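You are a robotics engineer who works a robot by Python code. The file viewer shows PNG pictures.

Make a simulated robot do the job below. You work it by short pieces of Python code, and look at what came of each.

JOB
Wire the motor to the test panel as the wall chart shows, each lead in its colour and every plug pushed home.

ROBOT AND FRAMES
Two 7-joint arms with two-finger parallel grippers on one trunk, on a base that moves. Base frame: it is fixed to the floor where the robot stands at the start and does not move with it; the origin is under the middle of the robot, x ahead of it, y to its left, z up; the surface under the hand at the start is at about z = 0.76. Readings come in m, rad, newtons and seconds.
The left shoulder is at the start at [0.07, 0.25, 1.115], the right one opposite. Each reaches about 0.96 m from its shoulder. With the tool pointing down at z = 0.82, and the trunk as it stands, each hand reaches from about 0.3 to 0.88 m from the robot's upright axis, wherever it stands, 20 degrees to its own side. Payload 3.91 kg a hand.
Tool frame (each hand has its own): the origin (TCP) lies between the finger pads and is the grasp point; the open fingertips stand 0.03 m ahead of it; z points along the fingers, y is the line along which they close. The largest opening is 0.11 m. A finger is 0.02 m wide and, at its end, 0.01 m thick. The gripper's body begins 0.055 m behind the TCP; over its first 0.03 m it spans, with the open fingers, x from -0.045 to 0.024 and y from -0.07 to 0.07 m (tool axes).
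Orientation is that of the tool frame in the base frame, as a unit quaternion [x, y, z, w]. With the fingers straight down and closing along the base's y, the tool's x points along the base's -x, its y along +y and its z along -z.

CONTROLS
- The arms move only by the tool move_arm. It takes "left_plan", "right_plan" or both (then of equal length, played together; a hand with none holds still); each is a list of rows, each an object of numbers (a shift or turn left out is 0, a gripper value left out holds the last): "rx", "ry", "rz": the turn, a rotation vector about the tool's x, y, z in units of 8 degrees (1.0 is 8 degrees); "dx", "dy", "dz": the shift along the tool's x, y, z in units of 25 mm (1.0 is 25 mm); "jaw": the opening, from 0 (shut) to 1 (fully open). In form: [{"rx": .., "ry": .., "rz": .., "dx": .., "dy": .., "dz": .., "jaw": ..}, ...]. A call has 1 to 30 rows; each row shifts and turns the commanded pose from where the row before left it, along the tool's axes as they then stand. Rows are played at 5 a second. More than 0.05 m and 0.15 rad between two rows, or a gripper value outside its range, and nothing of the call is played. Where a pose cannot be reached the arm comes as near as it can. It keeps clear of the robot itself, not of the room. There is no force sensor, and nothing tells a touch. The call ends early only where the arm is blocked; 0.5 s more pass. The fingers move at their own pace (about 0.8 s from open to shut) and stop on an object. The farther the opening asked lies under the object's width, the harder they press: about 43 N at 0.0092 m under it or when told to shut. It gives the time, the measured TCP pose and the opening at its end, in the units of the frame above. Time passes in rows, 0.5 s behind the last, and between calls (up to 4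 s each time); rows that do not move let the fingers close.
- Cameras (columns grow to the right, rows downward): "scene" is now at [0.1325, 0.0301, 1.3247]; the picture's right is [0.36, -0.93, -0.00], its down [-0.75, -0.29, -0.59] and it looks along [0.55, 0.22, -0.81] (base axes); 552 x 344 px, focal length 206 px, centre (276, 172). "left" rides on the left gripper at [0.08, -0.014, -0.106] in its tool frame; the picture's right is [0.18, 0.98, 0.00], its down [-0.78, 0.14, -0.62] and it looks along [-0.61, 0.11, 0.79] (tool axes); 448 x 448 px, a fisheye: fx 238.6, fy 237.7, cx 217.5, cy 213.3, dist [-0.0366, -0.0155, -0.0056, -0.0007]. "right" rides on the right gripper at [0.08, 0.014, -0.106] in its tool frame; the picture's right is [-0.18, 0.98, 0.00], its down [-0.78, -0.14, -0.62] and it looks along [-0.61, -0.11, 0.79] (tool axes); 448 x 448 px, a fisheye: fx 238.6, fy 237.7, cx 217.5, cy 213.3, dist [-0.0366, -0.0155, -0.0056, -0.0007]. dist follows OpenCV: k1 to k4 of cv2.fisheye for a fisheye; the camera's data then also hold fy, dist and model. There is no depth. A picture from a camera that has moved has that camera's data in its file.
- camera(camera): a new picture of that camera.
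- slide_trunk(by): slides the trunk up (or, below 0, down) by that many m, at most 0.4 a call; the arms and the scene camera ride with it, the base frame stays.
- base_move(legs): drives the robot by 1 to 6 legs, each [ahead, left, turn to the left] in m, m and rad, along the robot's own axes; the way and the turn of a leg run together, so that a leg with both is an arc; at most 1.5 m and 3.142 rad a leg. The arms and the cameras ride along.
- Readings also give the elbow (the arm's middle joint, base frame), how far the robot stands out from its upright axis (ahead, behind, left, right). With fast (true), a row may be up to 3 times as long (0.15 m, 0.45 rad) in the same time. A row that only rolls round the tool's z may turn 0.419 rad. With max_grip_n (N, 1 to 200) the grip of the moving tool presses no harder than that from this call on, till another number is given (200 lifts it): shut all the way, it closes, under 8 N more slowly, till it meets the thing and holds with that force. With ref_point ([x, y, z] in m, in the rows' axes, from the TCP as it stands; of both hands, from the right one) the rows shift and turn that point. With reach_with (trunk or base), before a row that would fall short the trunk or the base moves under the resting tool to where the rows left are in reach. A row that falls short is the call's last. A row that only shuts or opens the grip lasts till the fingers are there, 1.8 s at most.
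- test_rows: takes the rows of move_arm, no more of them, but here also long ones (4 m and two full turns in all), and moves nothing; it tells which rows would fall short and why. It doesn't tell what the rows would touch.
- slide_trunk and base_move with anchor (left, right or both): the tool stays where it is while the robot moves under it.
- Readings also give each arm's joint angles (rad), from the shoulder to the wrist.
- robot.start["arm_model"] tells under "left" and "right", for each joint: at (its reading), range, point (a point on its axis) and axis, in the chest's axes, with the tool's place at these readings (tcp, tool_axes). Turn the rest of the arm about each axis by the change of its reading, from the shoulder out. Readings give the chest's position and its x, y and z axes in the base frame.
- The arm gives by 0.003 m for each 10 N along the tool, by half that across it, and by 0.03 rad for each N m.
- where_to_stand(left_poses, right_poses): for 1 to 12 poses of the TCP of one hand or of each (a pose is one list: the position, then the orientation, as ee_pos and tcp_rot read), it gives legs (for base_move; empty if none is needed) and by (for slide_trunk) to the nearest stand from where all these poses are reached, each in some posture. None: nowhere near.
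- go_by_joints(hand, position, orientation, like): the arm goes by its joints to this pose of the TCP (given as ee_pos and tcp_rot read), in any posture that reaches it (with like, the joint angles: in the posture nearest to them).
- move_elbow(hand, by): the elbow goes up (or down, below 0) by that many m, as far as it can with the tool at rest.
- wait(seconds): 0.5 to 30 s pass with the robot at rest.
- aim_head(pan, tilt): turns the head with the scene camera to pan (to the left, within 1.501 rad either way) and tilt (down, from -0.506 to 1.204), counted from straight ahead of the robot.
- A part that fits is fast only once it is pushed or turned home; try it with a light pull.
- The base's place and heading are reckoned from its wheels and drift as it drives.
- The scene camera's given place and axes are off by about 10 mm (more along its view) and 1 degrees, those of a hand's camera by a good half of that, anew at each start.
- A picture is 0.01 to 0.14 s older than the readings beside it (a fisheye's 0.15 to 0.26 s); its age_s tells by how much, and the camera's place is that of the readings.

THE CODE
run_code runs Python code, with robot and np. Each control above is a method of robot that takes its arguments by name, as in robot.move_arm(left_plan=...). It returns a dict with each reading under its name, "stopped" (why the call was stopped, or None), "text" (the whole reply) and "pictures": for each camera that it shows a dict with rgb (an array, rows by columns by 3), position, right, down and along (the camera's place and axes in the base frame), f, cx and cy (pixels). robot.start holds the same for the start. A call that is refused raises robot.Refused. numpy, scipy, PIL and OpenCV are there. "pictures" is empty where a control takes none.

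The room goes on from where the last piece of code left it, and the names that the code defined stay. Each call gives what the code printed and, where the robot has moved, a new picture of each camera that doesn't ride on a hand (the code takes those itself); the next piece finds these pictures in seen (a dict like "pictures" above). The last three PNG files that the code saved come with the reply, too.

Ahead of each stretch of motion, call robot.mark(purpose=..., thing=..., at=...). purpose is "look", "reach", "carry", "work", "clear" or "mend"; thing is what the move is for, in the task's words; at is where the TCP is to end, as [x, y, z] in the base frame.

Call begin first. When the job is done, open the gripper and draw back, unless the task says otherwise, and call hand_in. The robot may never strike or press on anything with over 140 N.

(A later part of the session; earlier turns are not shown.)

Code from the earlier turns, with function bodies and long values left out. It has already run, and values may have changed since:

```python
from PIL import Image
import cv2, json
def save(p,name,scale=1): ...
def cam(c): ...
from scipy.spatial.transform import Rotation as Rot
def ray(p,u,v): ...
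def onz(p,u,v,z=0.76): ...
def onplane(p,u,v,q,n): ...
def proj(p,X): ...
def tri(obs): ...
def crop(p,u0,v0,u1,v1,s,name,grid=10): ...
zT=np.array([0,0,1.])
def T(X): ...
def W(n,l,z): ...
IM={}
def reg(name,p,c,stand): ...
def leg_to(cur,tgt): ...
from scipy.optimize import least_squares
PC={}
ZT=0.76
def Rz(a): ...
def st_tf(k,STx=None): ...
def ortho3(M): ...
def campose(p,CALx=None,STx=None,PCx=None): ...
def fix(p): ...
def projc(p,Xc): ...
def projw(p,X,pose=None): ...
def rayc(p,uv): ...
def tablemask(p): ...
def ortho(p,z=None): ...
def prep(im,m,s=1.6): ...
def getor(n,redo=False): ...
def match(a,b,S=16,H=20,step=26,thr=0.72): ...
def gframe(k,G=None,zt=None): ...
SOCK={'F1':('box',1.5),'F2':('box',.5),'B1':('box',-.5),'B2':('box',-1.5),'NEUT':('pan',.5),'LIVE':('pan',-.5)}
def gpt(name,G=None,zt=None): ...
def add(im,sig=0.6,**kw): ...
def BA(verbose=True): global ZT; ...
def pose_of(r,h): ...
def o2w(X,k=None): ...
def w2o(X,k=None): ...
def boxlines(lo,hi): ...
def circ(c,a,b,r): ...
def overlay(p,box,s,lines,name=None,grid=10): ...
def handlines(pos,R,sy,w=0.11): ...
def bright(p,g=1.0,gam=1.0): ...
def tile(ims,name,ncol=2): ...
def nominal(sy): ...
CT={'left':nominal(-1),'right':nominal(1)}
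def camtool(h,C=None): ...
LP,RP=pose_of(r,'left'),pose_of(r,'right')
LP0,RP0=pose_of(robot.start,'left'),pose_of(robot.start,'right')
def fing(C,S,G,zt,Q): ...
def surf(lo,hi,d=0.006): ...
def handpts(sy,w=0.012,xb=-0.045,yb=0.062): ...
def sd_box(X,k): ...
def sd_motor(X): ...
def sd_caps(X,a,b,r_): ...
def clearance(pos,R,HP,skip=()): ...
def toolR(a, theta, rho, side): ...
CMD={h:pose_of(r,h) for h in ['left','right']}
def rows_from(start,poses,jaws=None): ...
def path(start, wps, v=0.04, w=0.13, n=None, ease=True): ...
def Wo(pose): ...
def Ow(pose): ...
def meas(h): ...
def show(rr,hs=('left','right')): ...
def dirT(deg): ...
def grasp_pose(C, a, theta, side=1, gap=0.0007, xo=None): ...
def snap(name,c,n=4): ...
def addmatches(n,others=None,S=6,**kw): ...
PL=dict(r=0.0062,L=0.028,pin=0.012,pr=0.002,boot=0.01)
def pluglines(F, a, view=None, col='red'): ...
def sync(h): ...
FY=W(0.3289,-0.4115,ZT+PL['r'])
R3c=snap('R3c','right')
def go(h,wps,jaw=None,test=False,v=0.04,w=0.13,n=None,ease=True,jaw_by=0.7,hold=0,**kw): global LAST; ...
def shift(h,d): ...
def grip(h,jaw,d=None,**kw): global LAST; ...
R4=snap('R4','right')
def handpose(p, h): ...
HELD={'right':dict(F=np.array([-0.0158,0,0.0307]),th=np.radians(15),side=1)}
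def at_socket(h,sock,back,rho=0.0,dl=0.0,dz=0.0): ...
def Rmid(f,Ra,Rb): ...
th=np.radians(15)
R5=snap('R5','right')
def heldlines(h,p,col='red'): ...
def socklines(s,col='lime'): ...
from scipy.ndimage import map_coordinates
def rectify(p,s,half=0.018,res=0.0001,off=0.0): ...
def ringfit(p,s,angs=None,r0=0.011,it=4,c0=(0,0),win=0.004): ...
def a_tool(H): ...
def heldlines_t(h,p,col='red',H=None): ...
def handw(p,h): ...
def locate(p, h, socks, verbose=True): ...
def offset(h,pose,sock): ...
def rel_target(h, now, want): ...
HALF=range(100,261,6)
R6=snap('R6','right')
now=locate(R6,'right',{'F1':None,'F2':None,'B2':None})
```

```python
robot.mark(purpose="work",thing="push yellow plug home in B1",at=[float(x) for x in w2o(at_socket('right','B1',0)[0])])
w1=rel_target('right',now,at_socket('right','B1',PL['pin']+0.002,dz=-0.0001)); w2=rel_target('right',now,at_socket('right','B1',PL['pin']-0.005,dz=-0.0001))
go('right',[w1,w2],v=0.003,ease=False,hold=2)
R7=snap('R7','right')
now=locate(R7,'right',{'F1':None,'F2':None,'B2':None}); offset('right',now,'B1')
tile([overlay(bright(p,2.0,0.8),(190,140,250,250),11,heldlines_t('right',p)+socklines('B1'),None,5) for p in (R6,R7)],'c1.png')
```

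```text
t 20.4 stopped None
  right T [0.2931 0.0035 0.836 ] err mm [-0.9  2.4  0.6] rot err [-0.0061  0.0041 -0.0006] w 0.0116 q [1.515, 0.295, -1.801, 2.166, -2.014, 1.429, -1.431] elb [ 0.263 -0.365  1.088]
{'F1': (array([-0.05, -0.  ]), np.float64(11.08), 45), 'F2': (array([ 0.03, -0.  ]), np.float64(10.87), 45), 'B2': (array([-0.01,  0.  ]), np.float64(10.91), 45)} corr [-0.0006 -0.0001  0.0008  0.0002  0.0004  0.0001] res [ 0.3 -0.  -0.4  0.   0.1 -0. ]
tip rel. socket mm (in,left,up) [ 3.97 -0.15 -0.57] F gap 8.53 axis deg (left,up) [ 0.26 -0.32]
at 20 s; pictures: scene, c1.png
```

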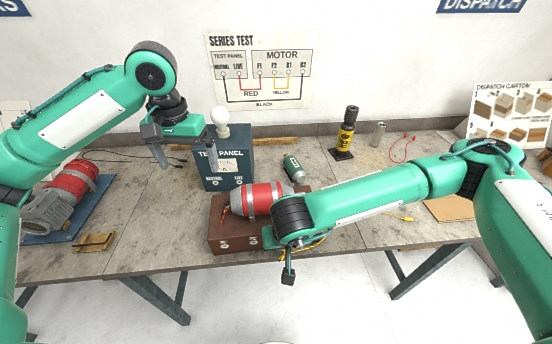

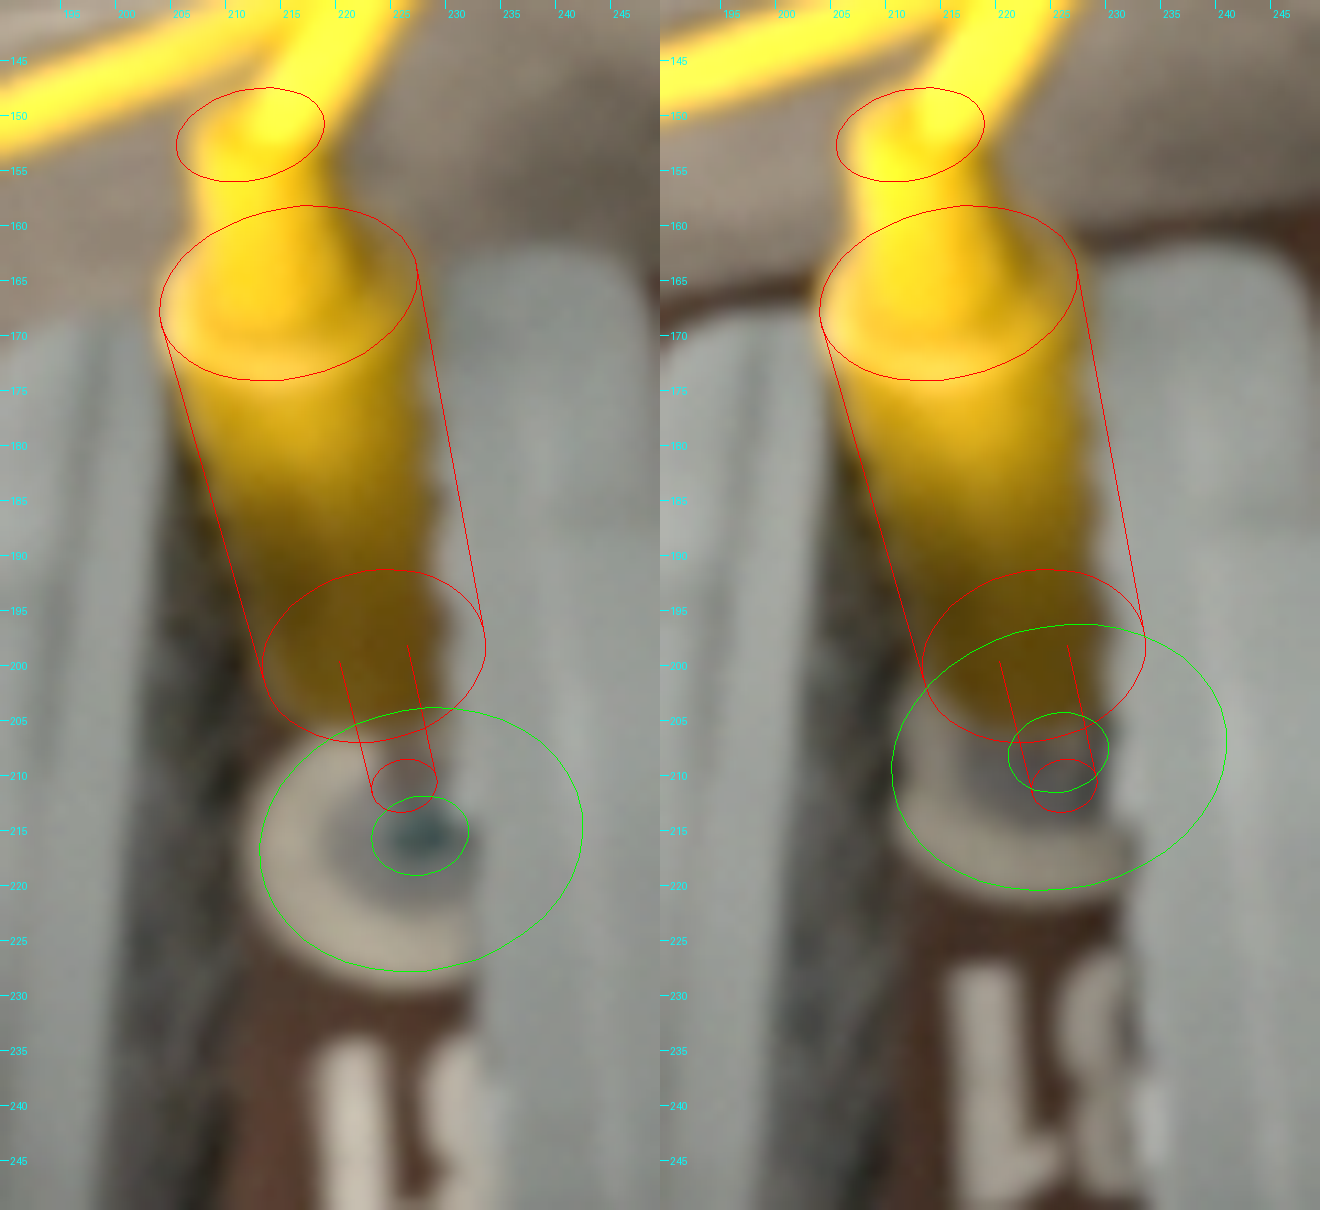

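```python
_,nB,lB,_=gframe('box')
go('right',[shift('right',nB*0.0105+zT*0.0003)],v=0.004,ease=False,hold=2)
R8=snap('R8','right')
now=locate(R8,'right',{'F1':None,'F2':None,'B2':None}); offset('right',now,'B1')
tile([overlay(bright(p,2.0,0.8),(190,140,250,250),11,heldlines_t('right',p)+socklines('B1'),None,5) for p in (R7,R8)],'c1.png')
```

```text
t 21.6 stopped None
  right T [0.3004 0.0025 0.836 ] err mm [-3.4  0.   0.3] rot err [-0.0076  0.0098  0.0015] w 0.0116 q [1.517, 0.295, -1.796, 2.14, -2.0, 1.421, -1.459] elb [ 0.263 -0.362  1.089]
{'F1': (array([ 0.01, -0.03]), np.float64(11.11), 45), 'F2': (array([0.01, 0.02]), np.float64(10.89), 45), 'B2': (array([-0.01,  0.01]), np.float64(10.91), 45)} corr [-0.0001 -0.0015  0.0016  0.001  -0.0001  0.0008] res [ 0.   0.2 -0.2 -0.2  0.1 -0.1]
tip rel. socket mm (in,left,up) [11.88 -0.18 -0.75] F gap 0.62 axis deg (left,up) [ 0.27 -0.78]
at 22 s; pictures: scene, c1.png
```

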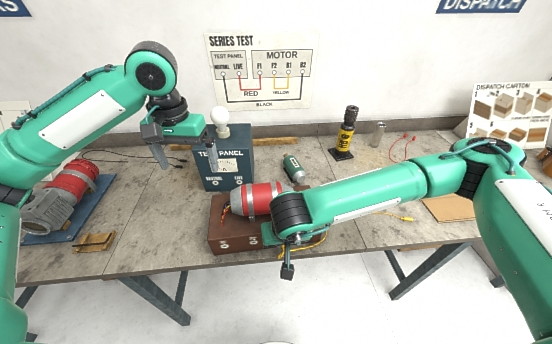

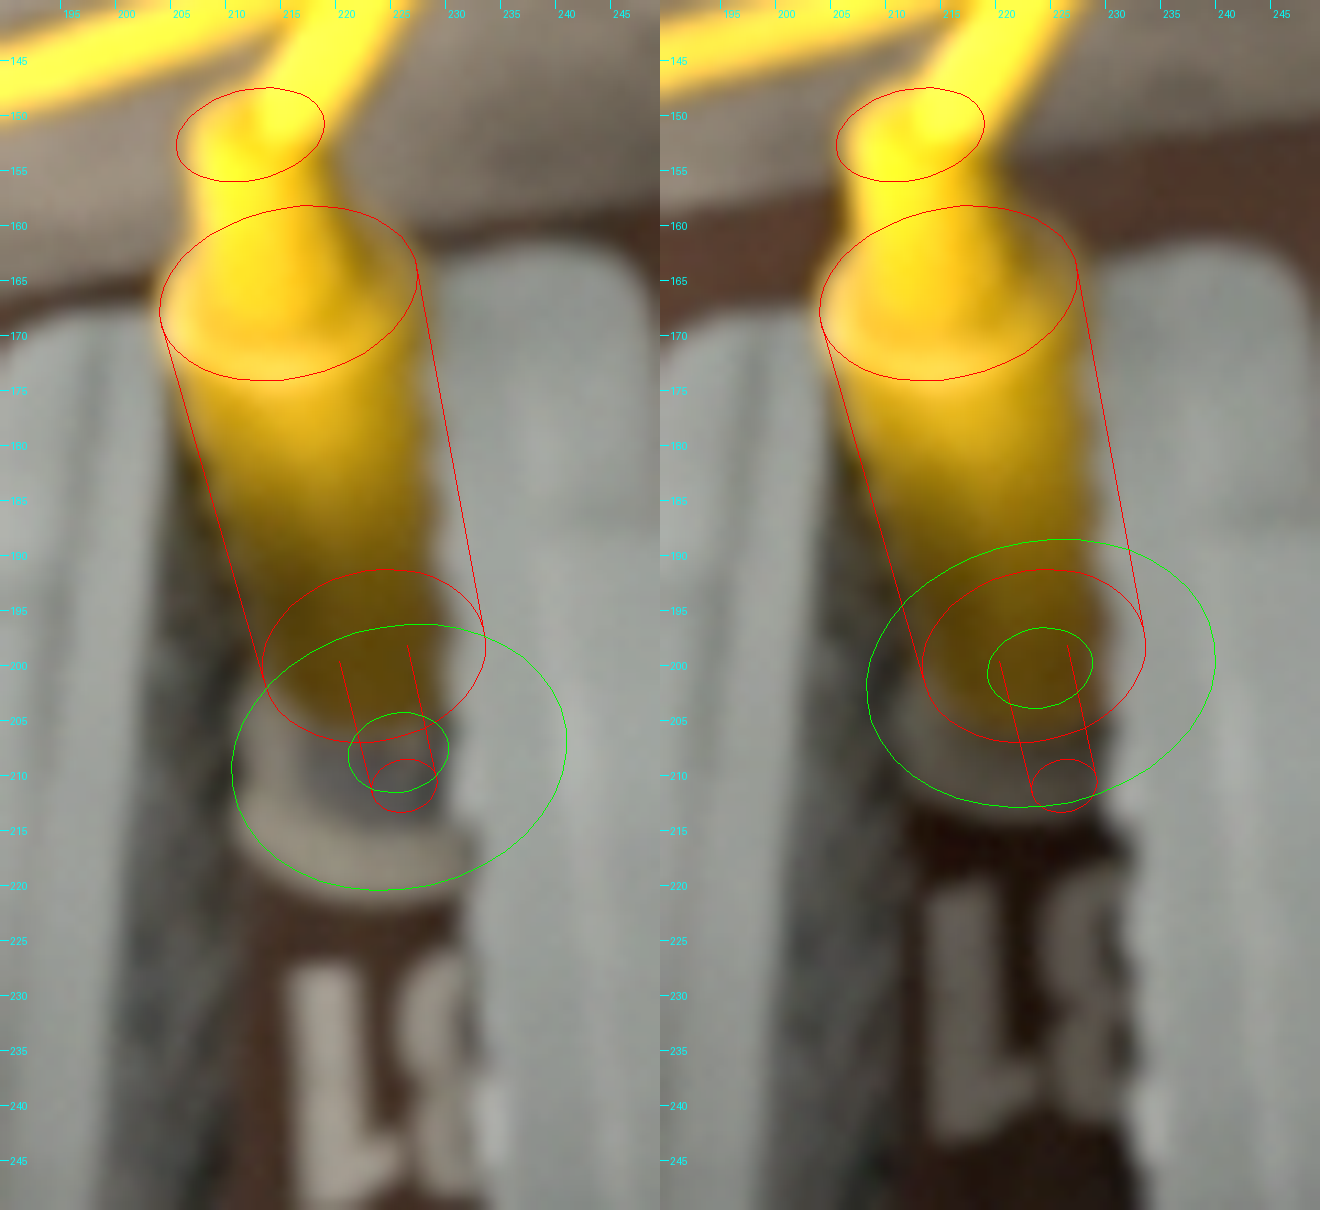

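```python
go('right',[shift('right',nB*0.002)],n=1,ease=False,hold=2)
R9=snap('R9','right')
now=locate(R9,'right',{'F1':None,'F2':None,'B2':None}); offset('right',now,'B1')
tile([overlay(bright(p,2.0,0.8),(190,140,250,250),11,heldlines_t('right',p)+socklines('B1'),None,5) for p in (R8,R9)],'c1.png')
```

```text
t 22.3 stopped None
  right T [0.3019 0.0027 0.8363] err mm [-3.9  0.   0.6] rot err [-0.0074  0.0099 -0.0004] w 0.0116 q [1.518, 0.293, -1.796, 2.133, -1.997, 1.421, -1.463] elb [ 0.265 -0.364  1.088]
{'F1': (array([-0.08,  0.02]), np.float64(11.09), 45), 'F2': (array([ 0.05, -0.01]), np.float64(10.88), 45), 'B2': (array([-0.  ,  0.02]), np.float64(10.92), 45)} corr [-0.0027 -0.0013  0.0009  0.0009 -0.0008 -0.0002] res [ 0.4 -0.2 -0.5  0.2  0.1 -0.1]
tip rel. socket mm (in,left,up) [13.67 -0.13 -0.73] F gap -1.17 axis deg (left,up) [ 0.21 -0.76]
at 22 s; pictures: scene, c1.png
```

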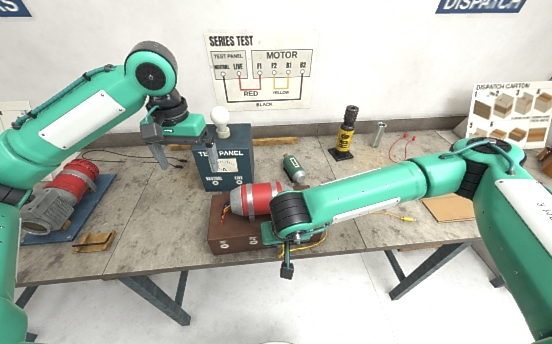

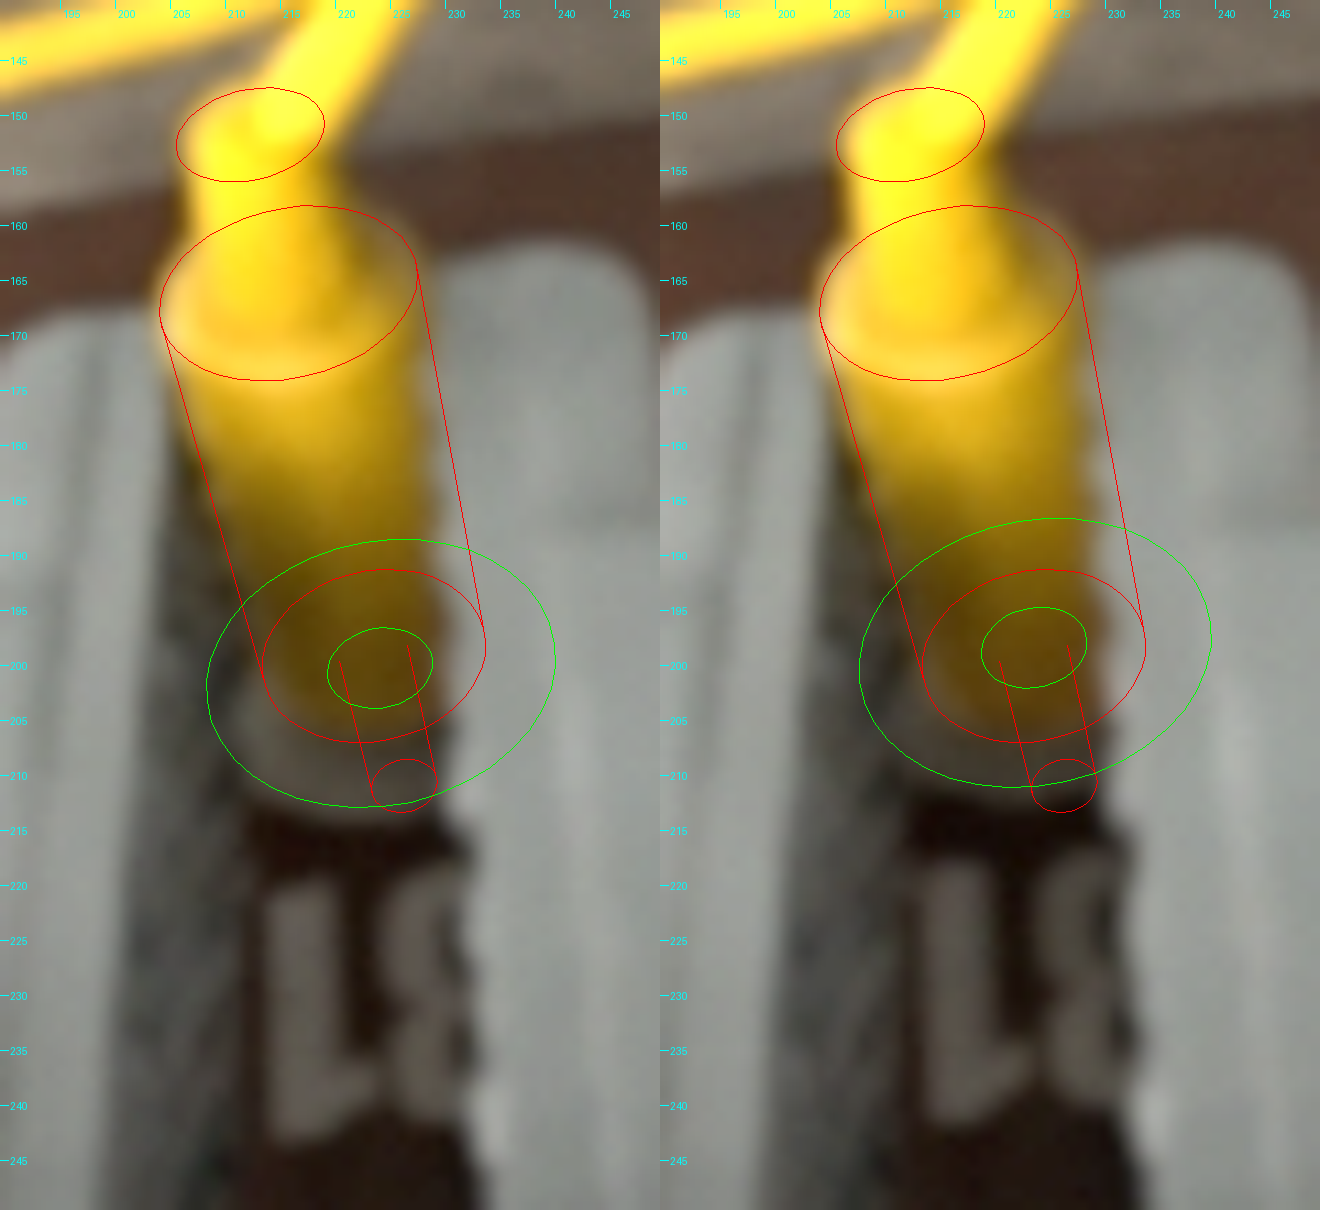

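```python
go('right',[shift('right',nB*0.0025)],n=1,ease=False,hold=2)
R10=snap('R10','right')
now=locate(R10,'right',{'F1':None,'F2':None,'B2':None}); offset('right',now,'B1')
tile([overlay(bright(p,2.0,0.8),(190,140,250,250),11,heldlines_t('right',p)+socklines('B1'),None,5) for p in (R9,R10)],'c1.png')
```

```text
t 23.0 stopped None
  right T [0.302  0.0026 0.8364] err mm [-6.1 -1.   0.7] rot err [-0.0124  0.0131  0.0007] w 0.0116 q [1.518, 0.293, -1.794, 2.129, -1.991, 1.419, -1.468] elb [ 0.265 -0.364  1.088]
{'F1': (array([-0.04,  0.03]), np.float64(11.11), 45), 'F2': (array([ 0.02, -0.01]), np.float64(10.9), 45), 'B2': (array([-0.01, -0.01]), np.float64(10.92), 45)} corr [-0.0013 -0.0011  0.0007  0.0005 -0.0006 -0.0017] res [ 0.  -0.3 -0.2  0.1  0.   0. ]
tip rel. socket mm (in,left,up) [13.69 -0.18 -0.78] F gap -1.19 axis deg (left,up) [ 0.26 -1.1 ]
at 23 s; pictures: scene, c1.png
```

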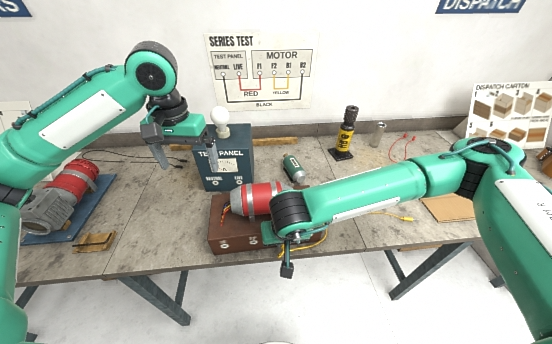

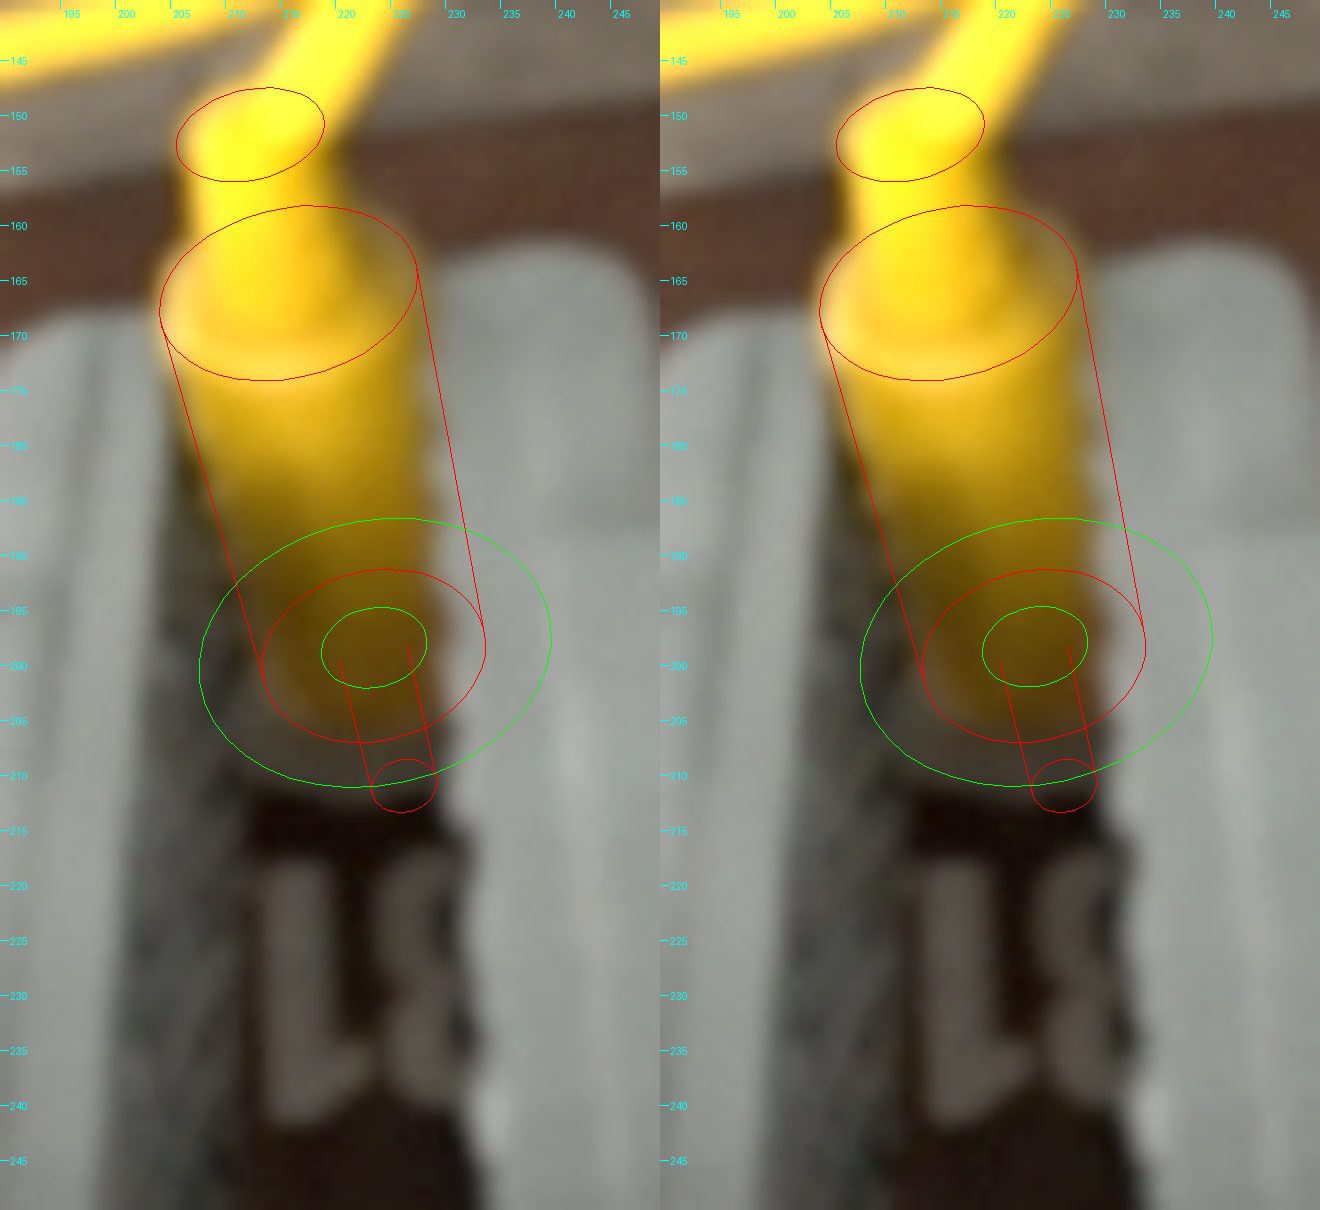

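```python
go('right',[shift('right',-nB*0.0073)],n=2,ease=False,hold=2)
R11=snap('R11','right')
now=locate(R11,'right',{'F1':None,'F2':None,'B2':None}); offset('right',now,'B1')
S5=snap('S5','scene'); crop(S5,240,170,440,290,6,'c1.png')
crop(bright(R11,1.5,0.8),0,100,260,300,5,'c2.png')
```

```text
t 23.9 stopped None
  right T [0.3016 0.0026 0.8361] err mm [0.3 1.8 0.4] rot err [-0.004   0.0025  0.0015] w 0.0116 q [1.517, 0.295, -1.798, 2.143, -2.011, 1.422, -1.452] elb [ 0.265 -0.363  1.089]
{'F1': (array([ 0.11, -0.03]), np.float64(11.13), 45), 'F2': (array([-0.01,  0.01]), np.float64(10.88), 45), 'B2': (array([-0.02, -0.  ]), np.float64(10.9), 45)} corr [-0.0005  0.0006  0.0025 -0.0005 -0.0014  0.0002] res [-0.3  0.2  0.  -0.1  0.1  0. ]
tip rel. socket mm (in,left,up) [13.72 -0.22 -0.69] F gap -1.22 axis deg (left,up) [ 0.24 -0.21]
at 24 s; pictures: scene, c1.png, c2.png
```

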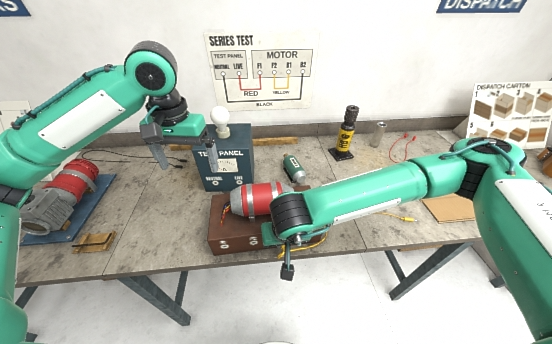

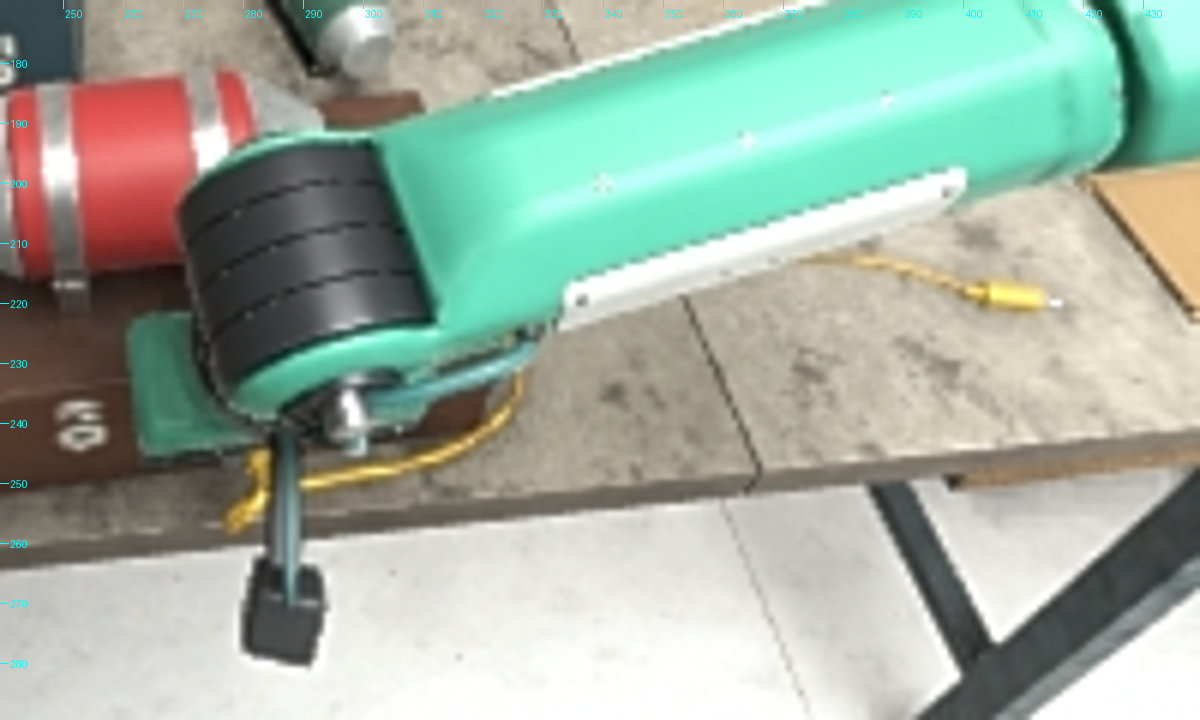

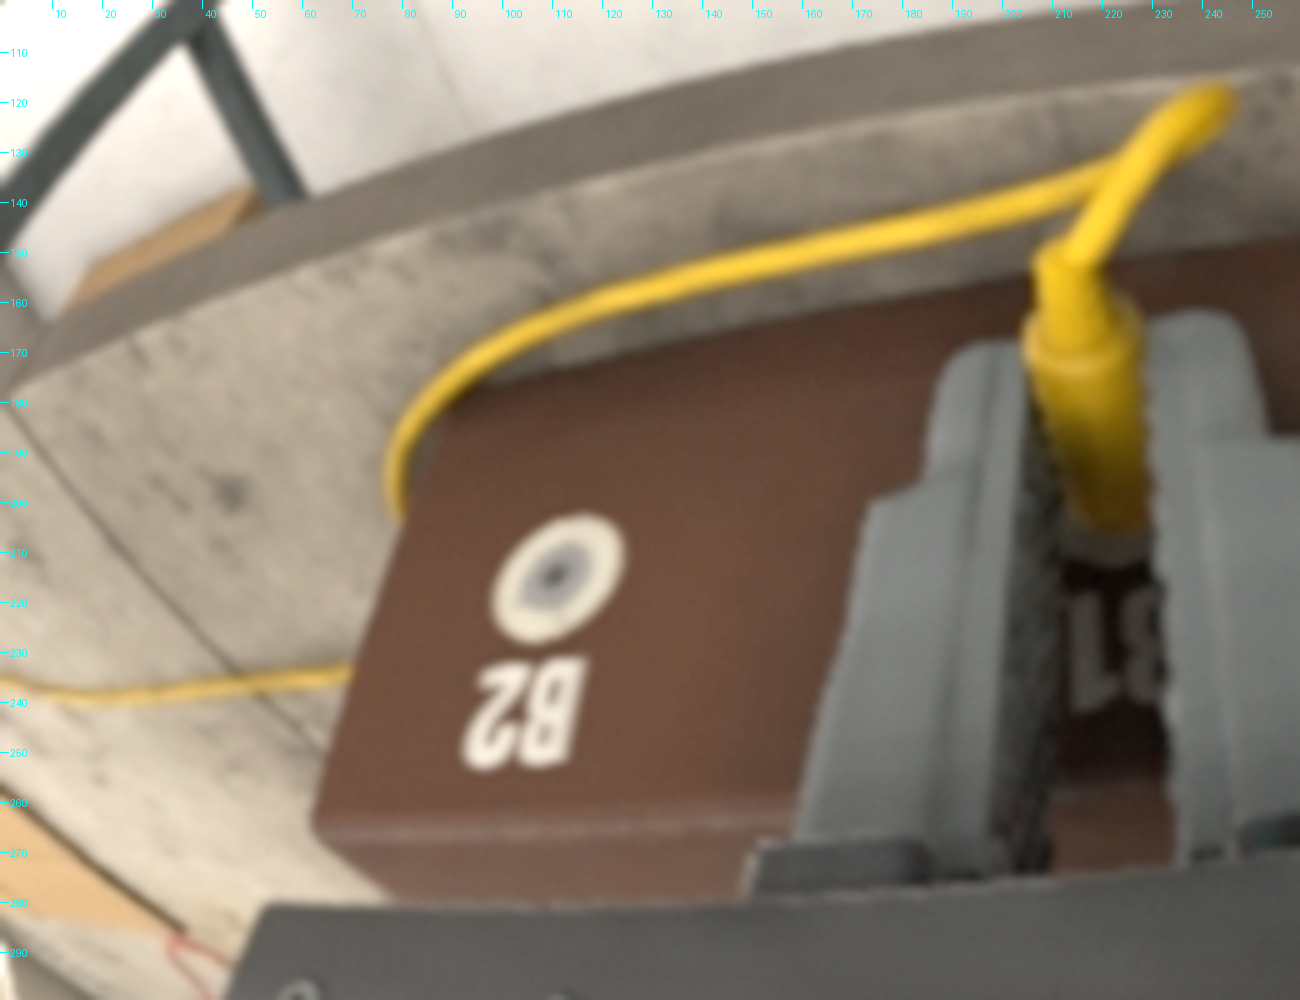

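```python
q=fix(S5); B,F=onz(q,403.4,218.3,ZT+PL['r']),onz(q,413.6,219.4,ZT+PL['r']); aY=(F-B)/np.linalg.norm(F-B); print(T(B),T(F),np.degrees(np.arctan2(*T(aY)[1::-1])))
FY=F; gp=grasp_pose(FY-aY*0.016,aY,th,gap=0.0005); hov=(gp[0]+zT*0.045,gp[1])
p0,R0_=Ow(CMD['right'])
wps=[(p0-R0_[:,2]*0.035,R0_),(W(0.275,-0.06,0.905),toolR(dirT(-22),th,0,1)),(W(0.335,-0.30,0.895),toolR(dirT(-88),th,0,1)),hov]
poses=go('right',wps,test=True)
HP=handpts(1,w=0.033)
print([ (round(c[0],3),c[1],c[2]) for c in [clearance(*Ow(x),HP) for x in poses]])
robot.mark(purpose="clear",thing="yellow plug in B1",at=[float(x) for x in w2o(wps[0][0])])
grip('right',0.3)
robot.mark(purpose="reach",thing="yellow lead's second plug",at=[float(x) for x in w2o(gp[0])])
go('right',wps,hold=2)
R12=snap('R12','right'); S6=snap('S6','scene')
overlay(R12,(170,80,290,200),9,pluglines(FY,aY,fix(R12)['position']),'c1.png',5)
crop(S6,200,190,380,280,7,'c2.png')
```

```text
[ 0.3667 -0.4169  0.7665] [ 0.3585 -0.4482  0.7665] -104.78331261299073
19 rows
every row is in reach
[(0.009, 'fing', 'box'), (0.014, 'fing', 'box'), (0.022, 'fing', 'box'), (0.033, 'fing', 'box'), (0.039, 'fing', 'box'), (0.039, 'fing', 'box'), (0.038, 'fing', 'box'), (0.035, 'fing', 'box'), (0.035, 'fing', 'box'), (0.05, 'fing', 'box'), (0.076, 'fing', 'box'), (0.103, 'fing', 'box'), (0.106, 'fing', 'table'), (0.104, 'fing', 'table'), (0.1, 'fing', 'table'), (0.086, 'fing', 'table'), (0.068, 'fing', 'table'), (0.052, 'fing', 'table'), (0.045, 'fing', 'table')]
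t 24.5 stopped None
  right T [0.3025 0.0013 0.8376] err mm [1.6 1.  1.9] rot err [ 0.0053 -0.0018  0.0008] w 0.0326 q [1.518, 0.3, -1.796, 2.15, -2.019, 1.419, -1.447] elb [ 0.264 -0.364  1.088]
t 29.4 stopped None
  right T [ 0.3661 -0.4247  0.8353] err mm [ 1.1  1.9 -1.9] rot err [ 0.0046 -0.0036  0.001 ] w 0.0326 q [1.503, 1.019, -1.728, 1.792, -1.831, 1.559, -0.712] elb [ 0.059 -0.559  1.098]
at 29 s; pictures: scene, c1.png, c2.png
```

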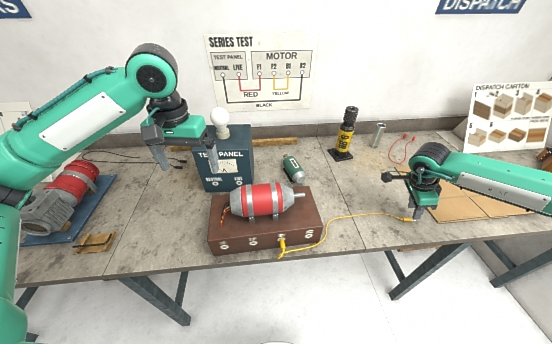

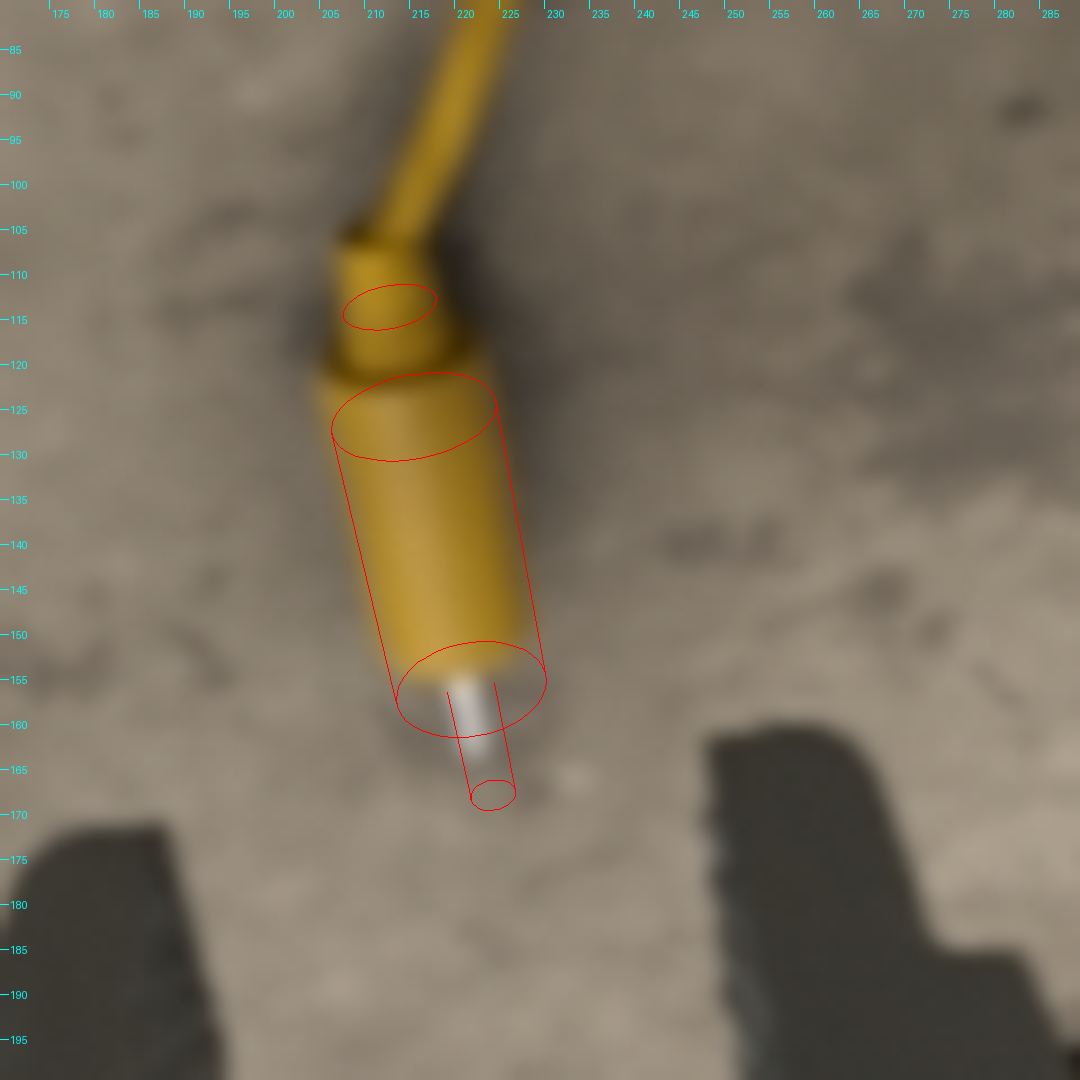

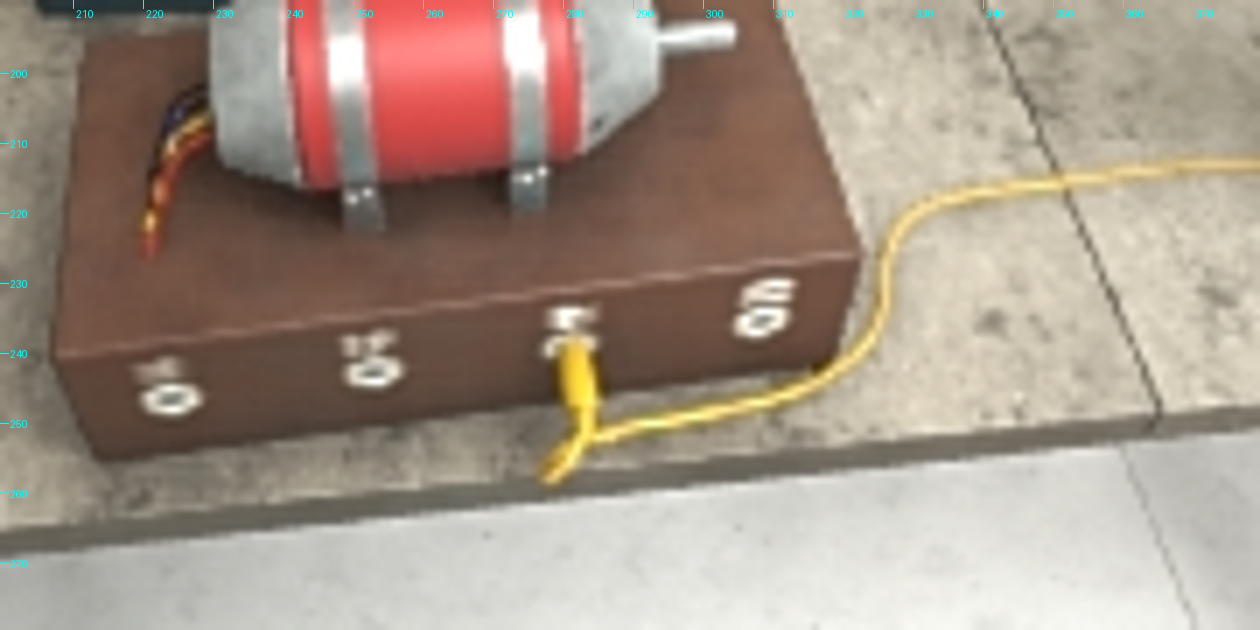

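```python
def plug_from(p,b,f):
    q=fix(p); B,F=onz(q,*b,ZT+PL['r']),onz(q,*f,ZT+PL['r']); a=(F-B)/np.linalg.norm(F-B)
    print('len',round(np.linalg.norm(F-B),4),'dir',np.degrees(np.arctan2(*T(a)[1::-1])).round(1),'F',T(F)); return (F+B)/2+a*PL['L']/2,a
FY,aY=plug_from(R12,(213.6,118.3),(219.7,150))
tile([overlay(bright(R12,1.4),(190,95,245,175),12,pluglines(FY,aY,fix(R12)['position']),None,5),crop(bright(R12,1.4),190,95,245,175,12,'t.jpg',5)],'c1.png')
```

```text
len 0.0281 dir -105.8 F [ 0.3594 -0.4421  0.7665]
at 29 s; pictures: c1.png
```

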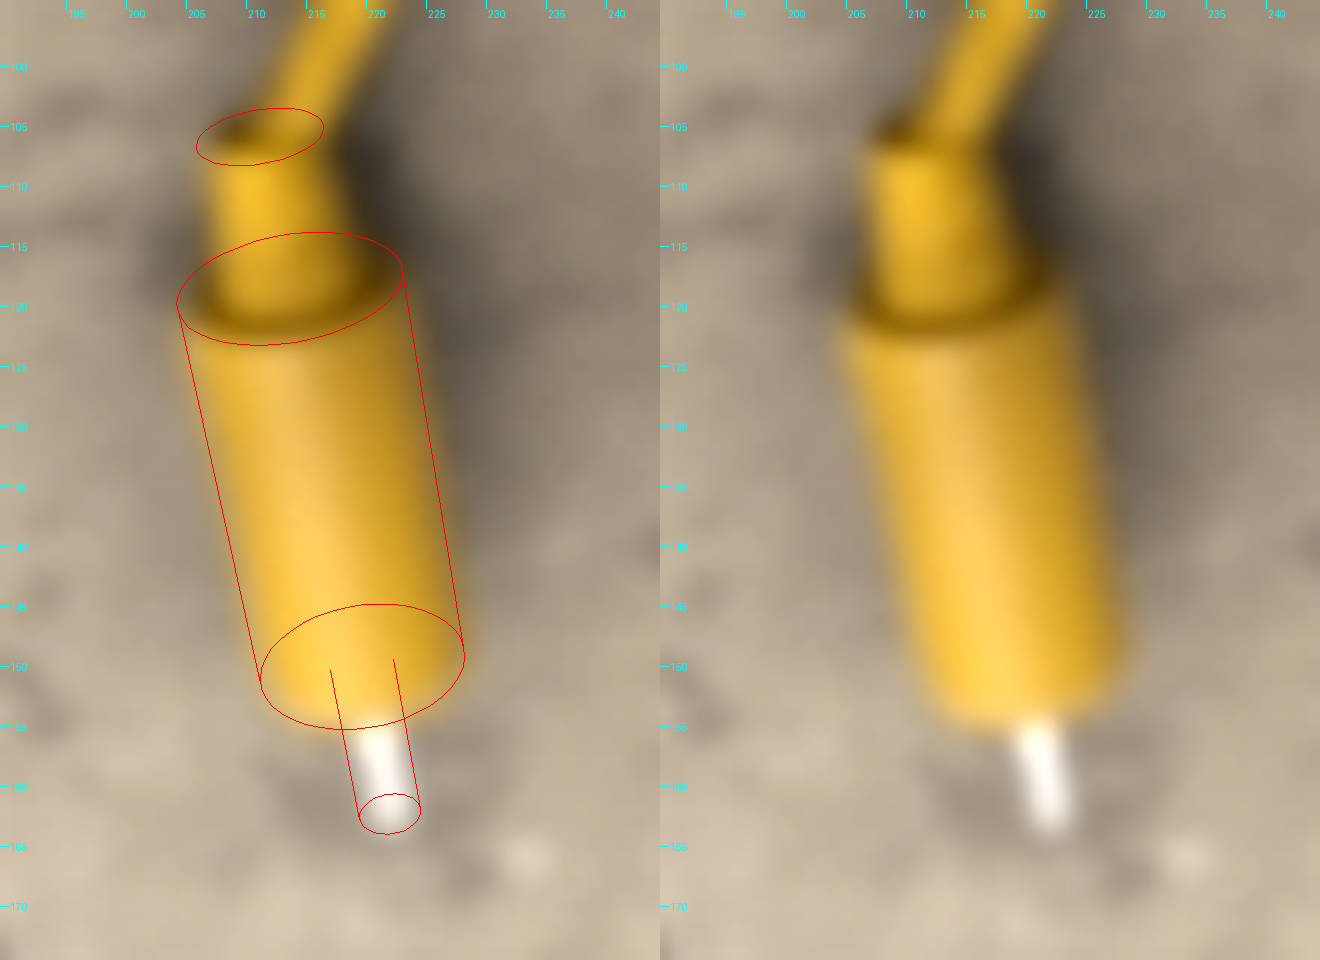

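```python
gp=grasp_pose(FY-aY*0.016,aY,th,gap=0.0006)
now=handw(R12,'right'); m=meas('right'); print(T(now[0]),T(m[0]))
now=((now[0]+m[0])/2,now[1])
go('right',[rel_target('right',now,gp)],v=0.02,hold=2)
R13=snap('R13','right')
tile([overlay(bright(p,1.4),(185,135,255,220),10,heldlines_t('right',p),None,5) for p in (R3c,R13)],'c1.png')
```

```text
[ 0.3636 -0.4242  0.8391] [ 0.3661 -0.4247  0.8353]
t 30.9 stopped None
  right T [ 0.3655 -0.4202  0.7931] err mm [-0.1  1.4  0.8] rot err [ 0.0033 -0.003  -0.001 ] w 0.0326 q [1.464, 0.988, -1.784, 1.756, -1.857, 1.485, -0.674] elb [ 0.07  -0.555  1.084]
at 31 s; pictures: scene, c1.png
```

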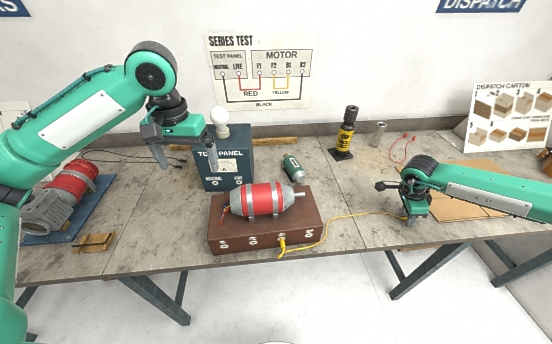

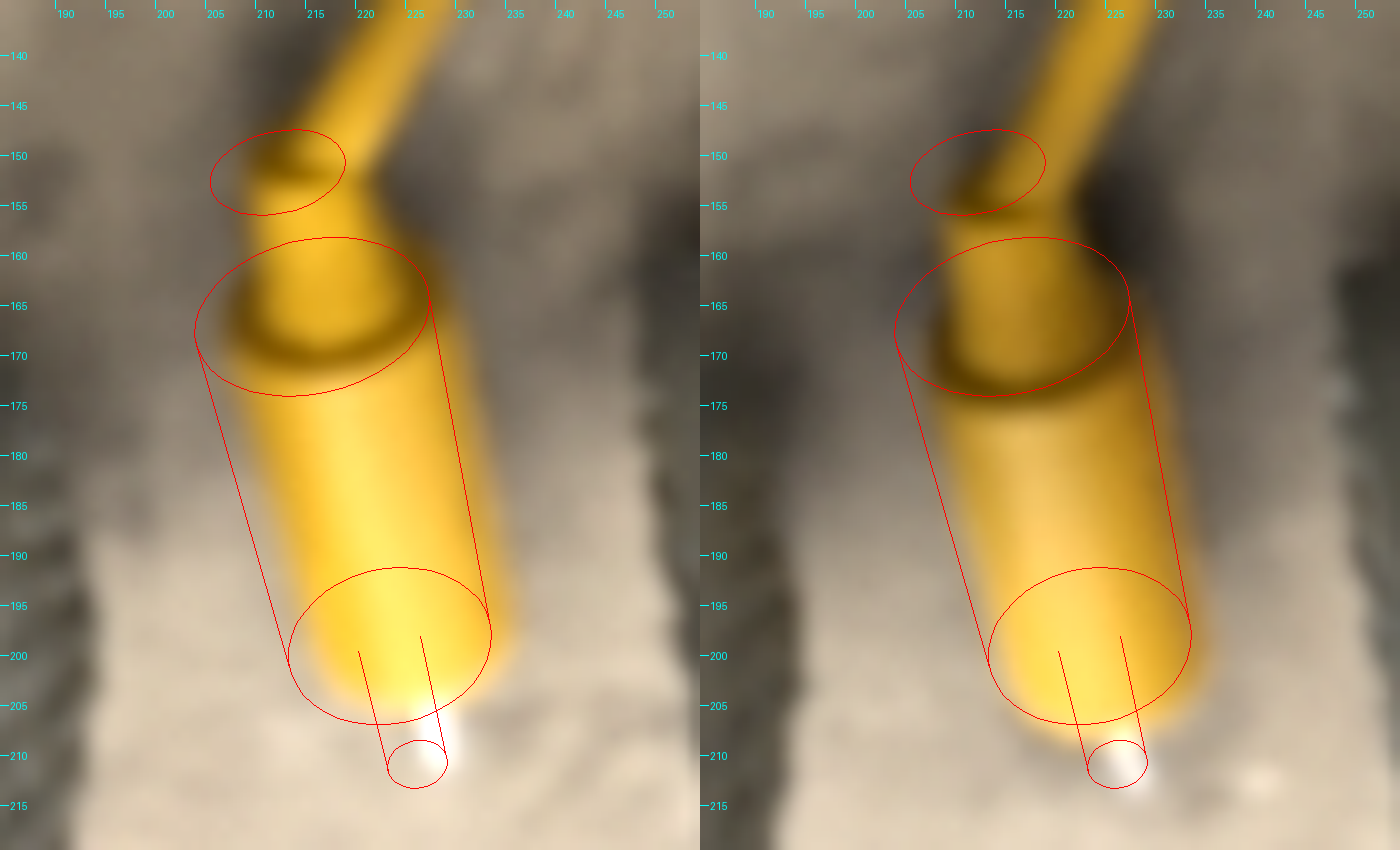

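```python
for k,p in IM.items():
    if p['cam']=='right' and 'hands' in p:
        pos,R=p['hands']['right']; campose(p); o,Rc=CT['right']
        print(k,'dpos mm',((p['position']-pos-R@o)*1e3).round(1),'drot mrad',(Rot.from_matrix(p['R0']@(R@Rc).T).as_rotvec()*1e3).round(1),'PC mm',(p['R0']@PC.get(k,np.zeros(6))[:3]*1e3).round(1))
```

```text
R2 dpos mm [ 0.1 -0.6  0.2] drot mrad [-0.9  1.9 -1.8] PC mm [ 0.5  0.  -0.2]
R3c dpos mm [-0.6 -0.3  0.4] drot mrad [-2.5  2.2 -1.3] PC mm [-0.1  0.2 -0.5]
R4 dpos mm [-1.6 -1.8  1.7] drot mrad [-0.2 -1.1 -1.1] PC mm [0. 0. 0.]
R5 dpos mm [ 0.2 -0.7  1.6] drot mrad [-2.3  1.   0.4] PC mm [-0.2 -0.1 -0.2]
R6 dpos mm [-0.3  0.9  0.8] drot mrad [ 0.8 -2.5 -1. ] PC mm [ 1.  -1.5 -1.6]
R7 dpos mm [-0.4 -2.7 -0.4] drot mrad [ 1.6 -1.7  1.3] PC mm [ 0.7 -0.4 -0.6]
R8 dpos mm [ 0.4 -1.4  1.4] drot mrad [-0.8 -1.3  0.1] PC mm [ 0.3  0.1 -2.2]
R9 dpos mm [0.3 1.2 0.6] drot mrad [-0.7 -1.7  1. ] PC mm [ 0.6 -2.5 -1.7]
R10 dpos mm [ 1.  -0.3  0.5] drot mrad [ 2.9  1.3 -0.4] PC mm [ 0.2 -1.2 -1.3]
R11 dpos mm [-1.4 -1.6 -0.2] drot mrad [ 1.8 -0.8  0.2] PC mm [ 2.3  0.1 -1.1]
R12 dpos mm [-2.4 -0.4  3.7] drot mrad [-1.4 -0.1 -1.4] PC mm [0. 0. 0.]
R13 dpos mm [ 0.6 -0.9  0.7] drot mrad [ 0.3  2.1 -0.3] PC mm [0. 0. 0.]
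at 31 s; pictures: none, as the robot has not moved
```

```python
def usetcp(p,pose):
    if p.get('tcp_used'): return
    campose(p); o,Rc=CT[p['cam']]; pos,R=pose
    Rm=Rmid(0.5,p['R0'],R@Rc); Rt=Rm@Rc.T
    p['position']=0.88*(pos+Rt@o)+0.12*np.array(p['position']); p['R0']=Rm; p['right'],p['down'],p['along']=Rm.T; p['tcp_used']=True; PC.pop(p['name'],None)
for k,p in IM.items():
    if p['cam']!='scene':
        usetcp(p,p['hands'][p['cam']] if 'hands' in p else {'L0':LP0,'R0':RP0,'L1':LP,'R1':RP}[k])
_snap=snap
def snap(name,c,n=4):
    p=_snap(name,c,n)
    if c!='scene': usetcp(p,p['hands'][c])
    return p
for p in [R6,R8,R11]:
    locate(p,'right',{'F1':None,'F2':None,'B2':None},False)
    for s in ['F1','F2','B2']: add(p['name'],0.12,**{s:ringfit(p,s)[0]})
addmatches('R12',['R2','S0','R1'],H=14,step=12); addmatches('R13',['R12','R1','R2'],H=14,step=12)
BA()
grip('right',0.0,d=[0,0,-0.0007])
```

```text
R2 23; S0 50; R1 41; 
R12 47; R1 31; R2 22; 
scene [-0.008  -0.0013 -0.0096 -0.0008  0.023   0.0137] sd [0.0006 0.0005 0.0005 0.0009 0.001  0.0008]
left [ 0.0115  0.0039  0.0076  0.0082  0.0064 -0.0049] sd [0.0003 0.0003 0.0004 0.0012 0.001  0.001 ]
right [-0.0013 -0.0009  0.0195 -0.003  -0.0007 -0.008 ] sd [0.0002 0.0002 0.0003 0.001  0.0009 0.0007]
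ST {0: array([0., 0., 0.]), 1: array([-0.0009,  0.0016, -0.0028])} ZT 0.7593875478645364 0.00035391501379234395
box [0.3219 0.0411 0.0159 0.3162 0.1568 0.0871 0.0805 0.0492 0.0003] sd [0.0005 0.0005 0.0013 0.0007 0.0007 0.0006 0.0003 0.0004 0.0004]
pan [ 0.5662  0.163  -0.0779  0.1756  0.1558  0.1991  0.0859  0.0483  0.0007] sd [0.0007 0.0006 0.004  0.0008 0.0016 0.001  0.0006 0.0007 0.0005]
obs rms 0.7278826842399602 match med 0.14683863038377015
[('R5', 'box.BFL', array([-0.5, -1.4]))]
t 31.6 stopped None
  right T [ 0.3648 -0.4216  0.7911] err mm [ 0.3  1.4 -0.5] rot err [ 0.0033 -0.003  -0.001 ] w 0.0117 q [1.463, 0.986, -1.784, 1.756, -1.859, 1.485, -0.672] elb [ 0.07  -0.557  1.085]
at 32 s; pictures: scene
```

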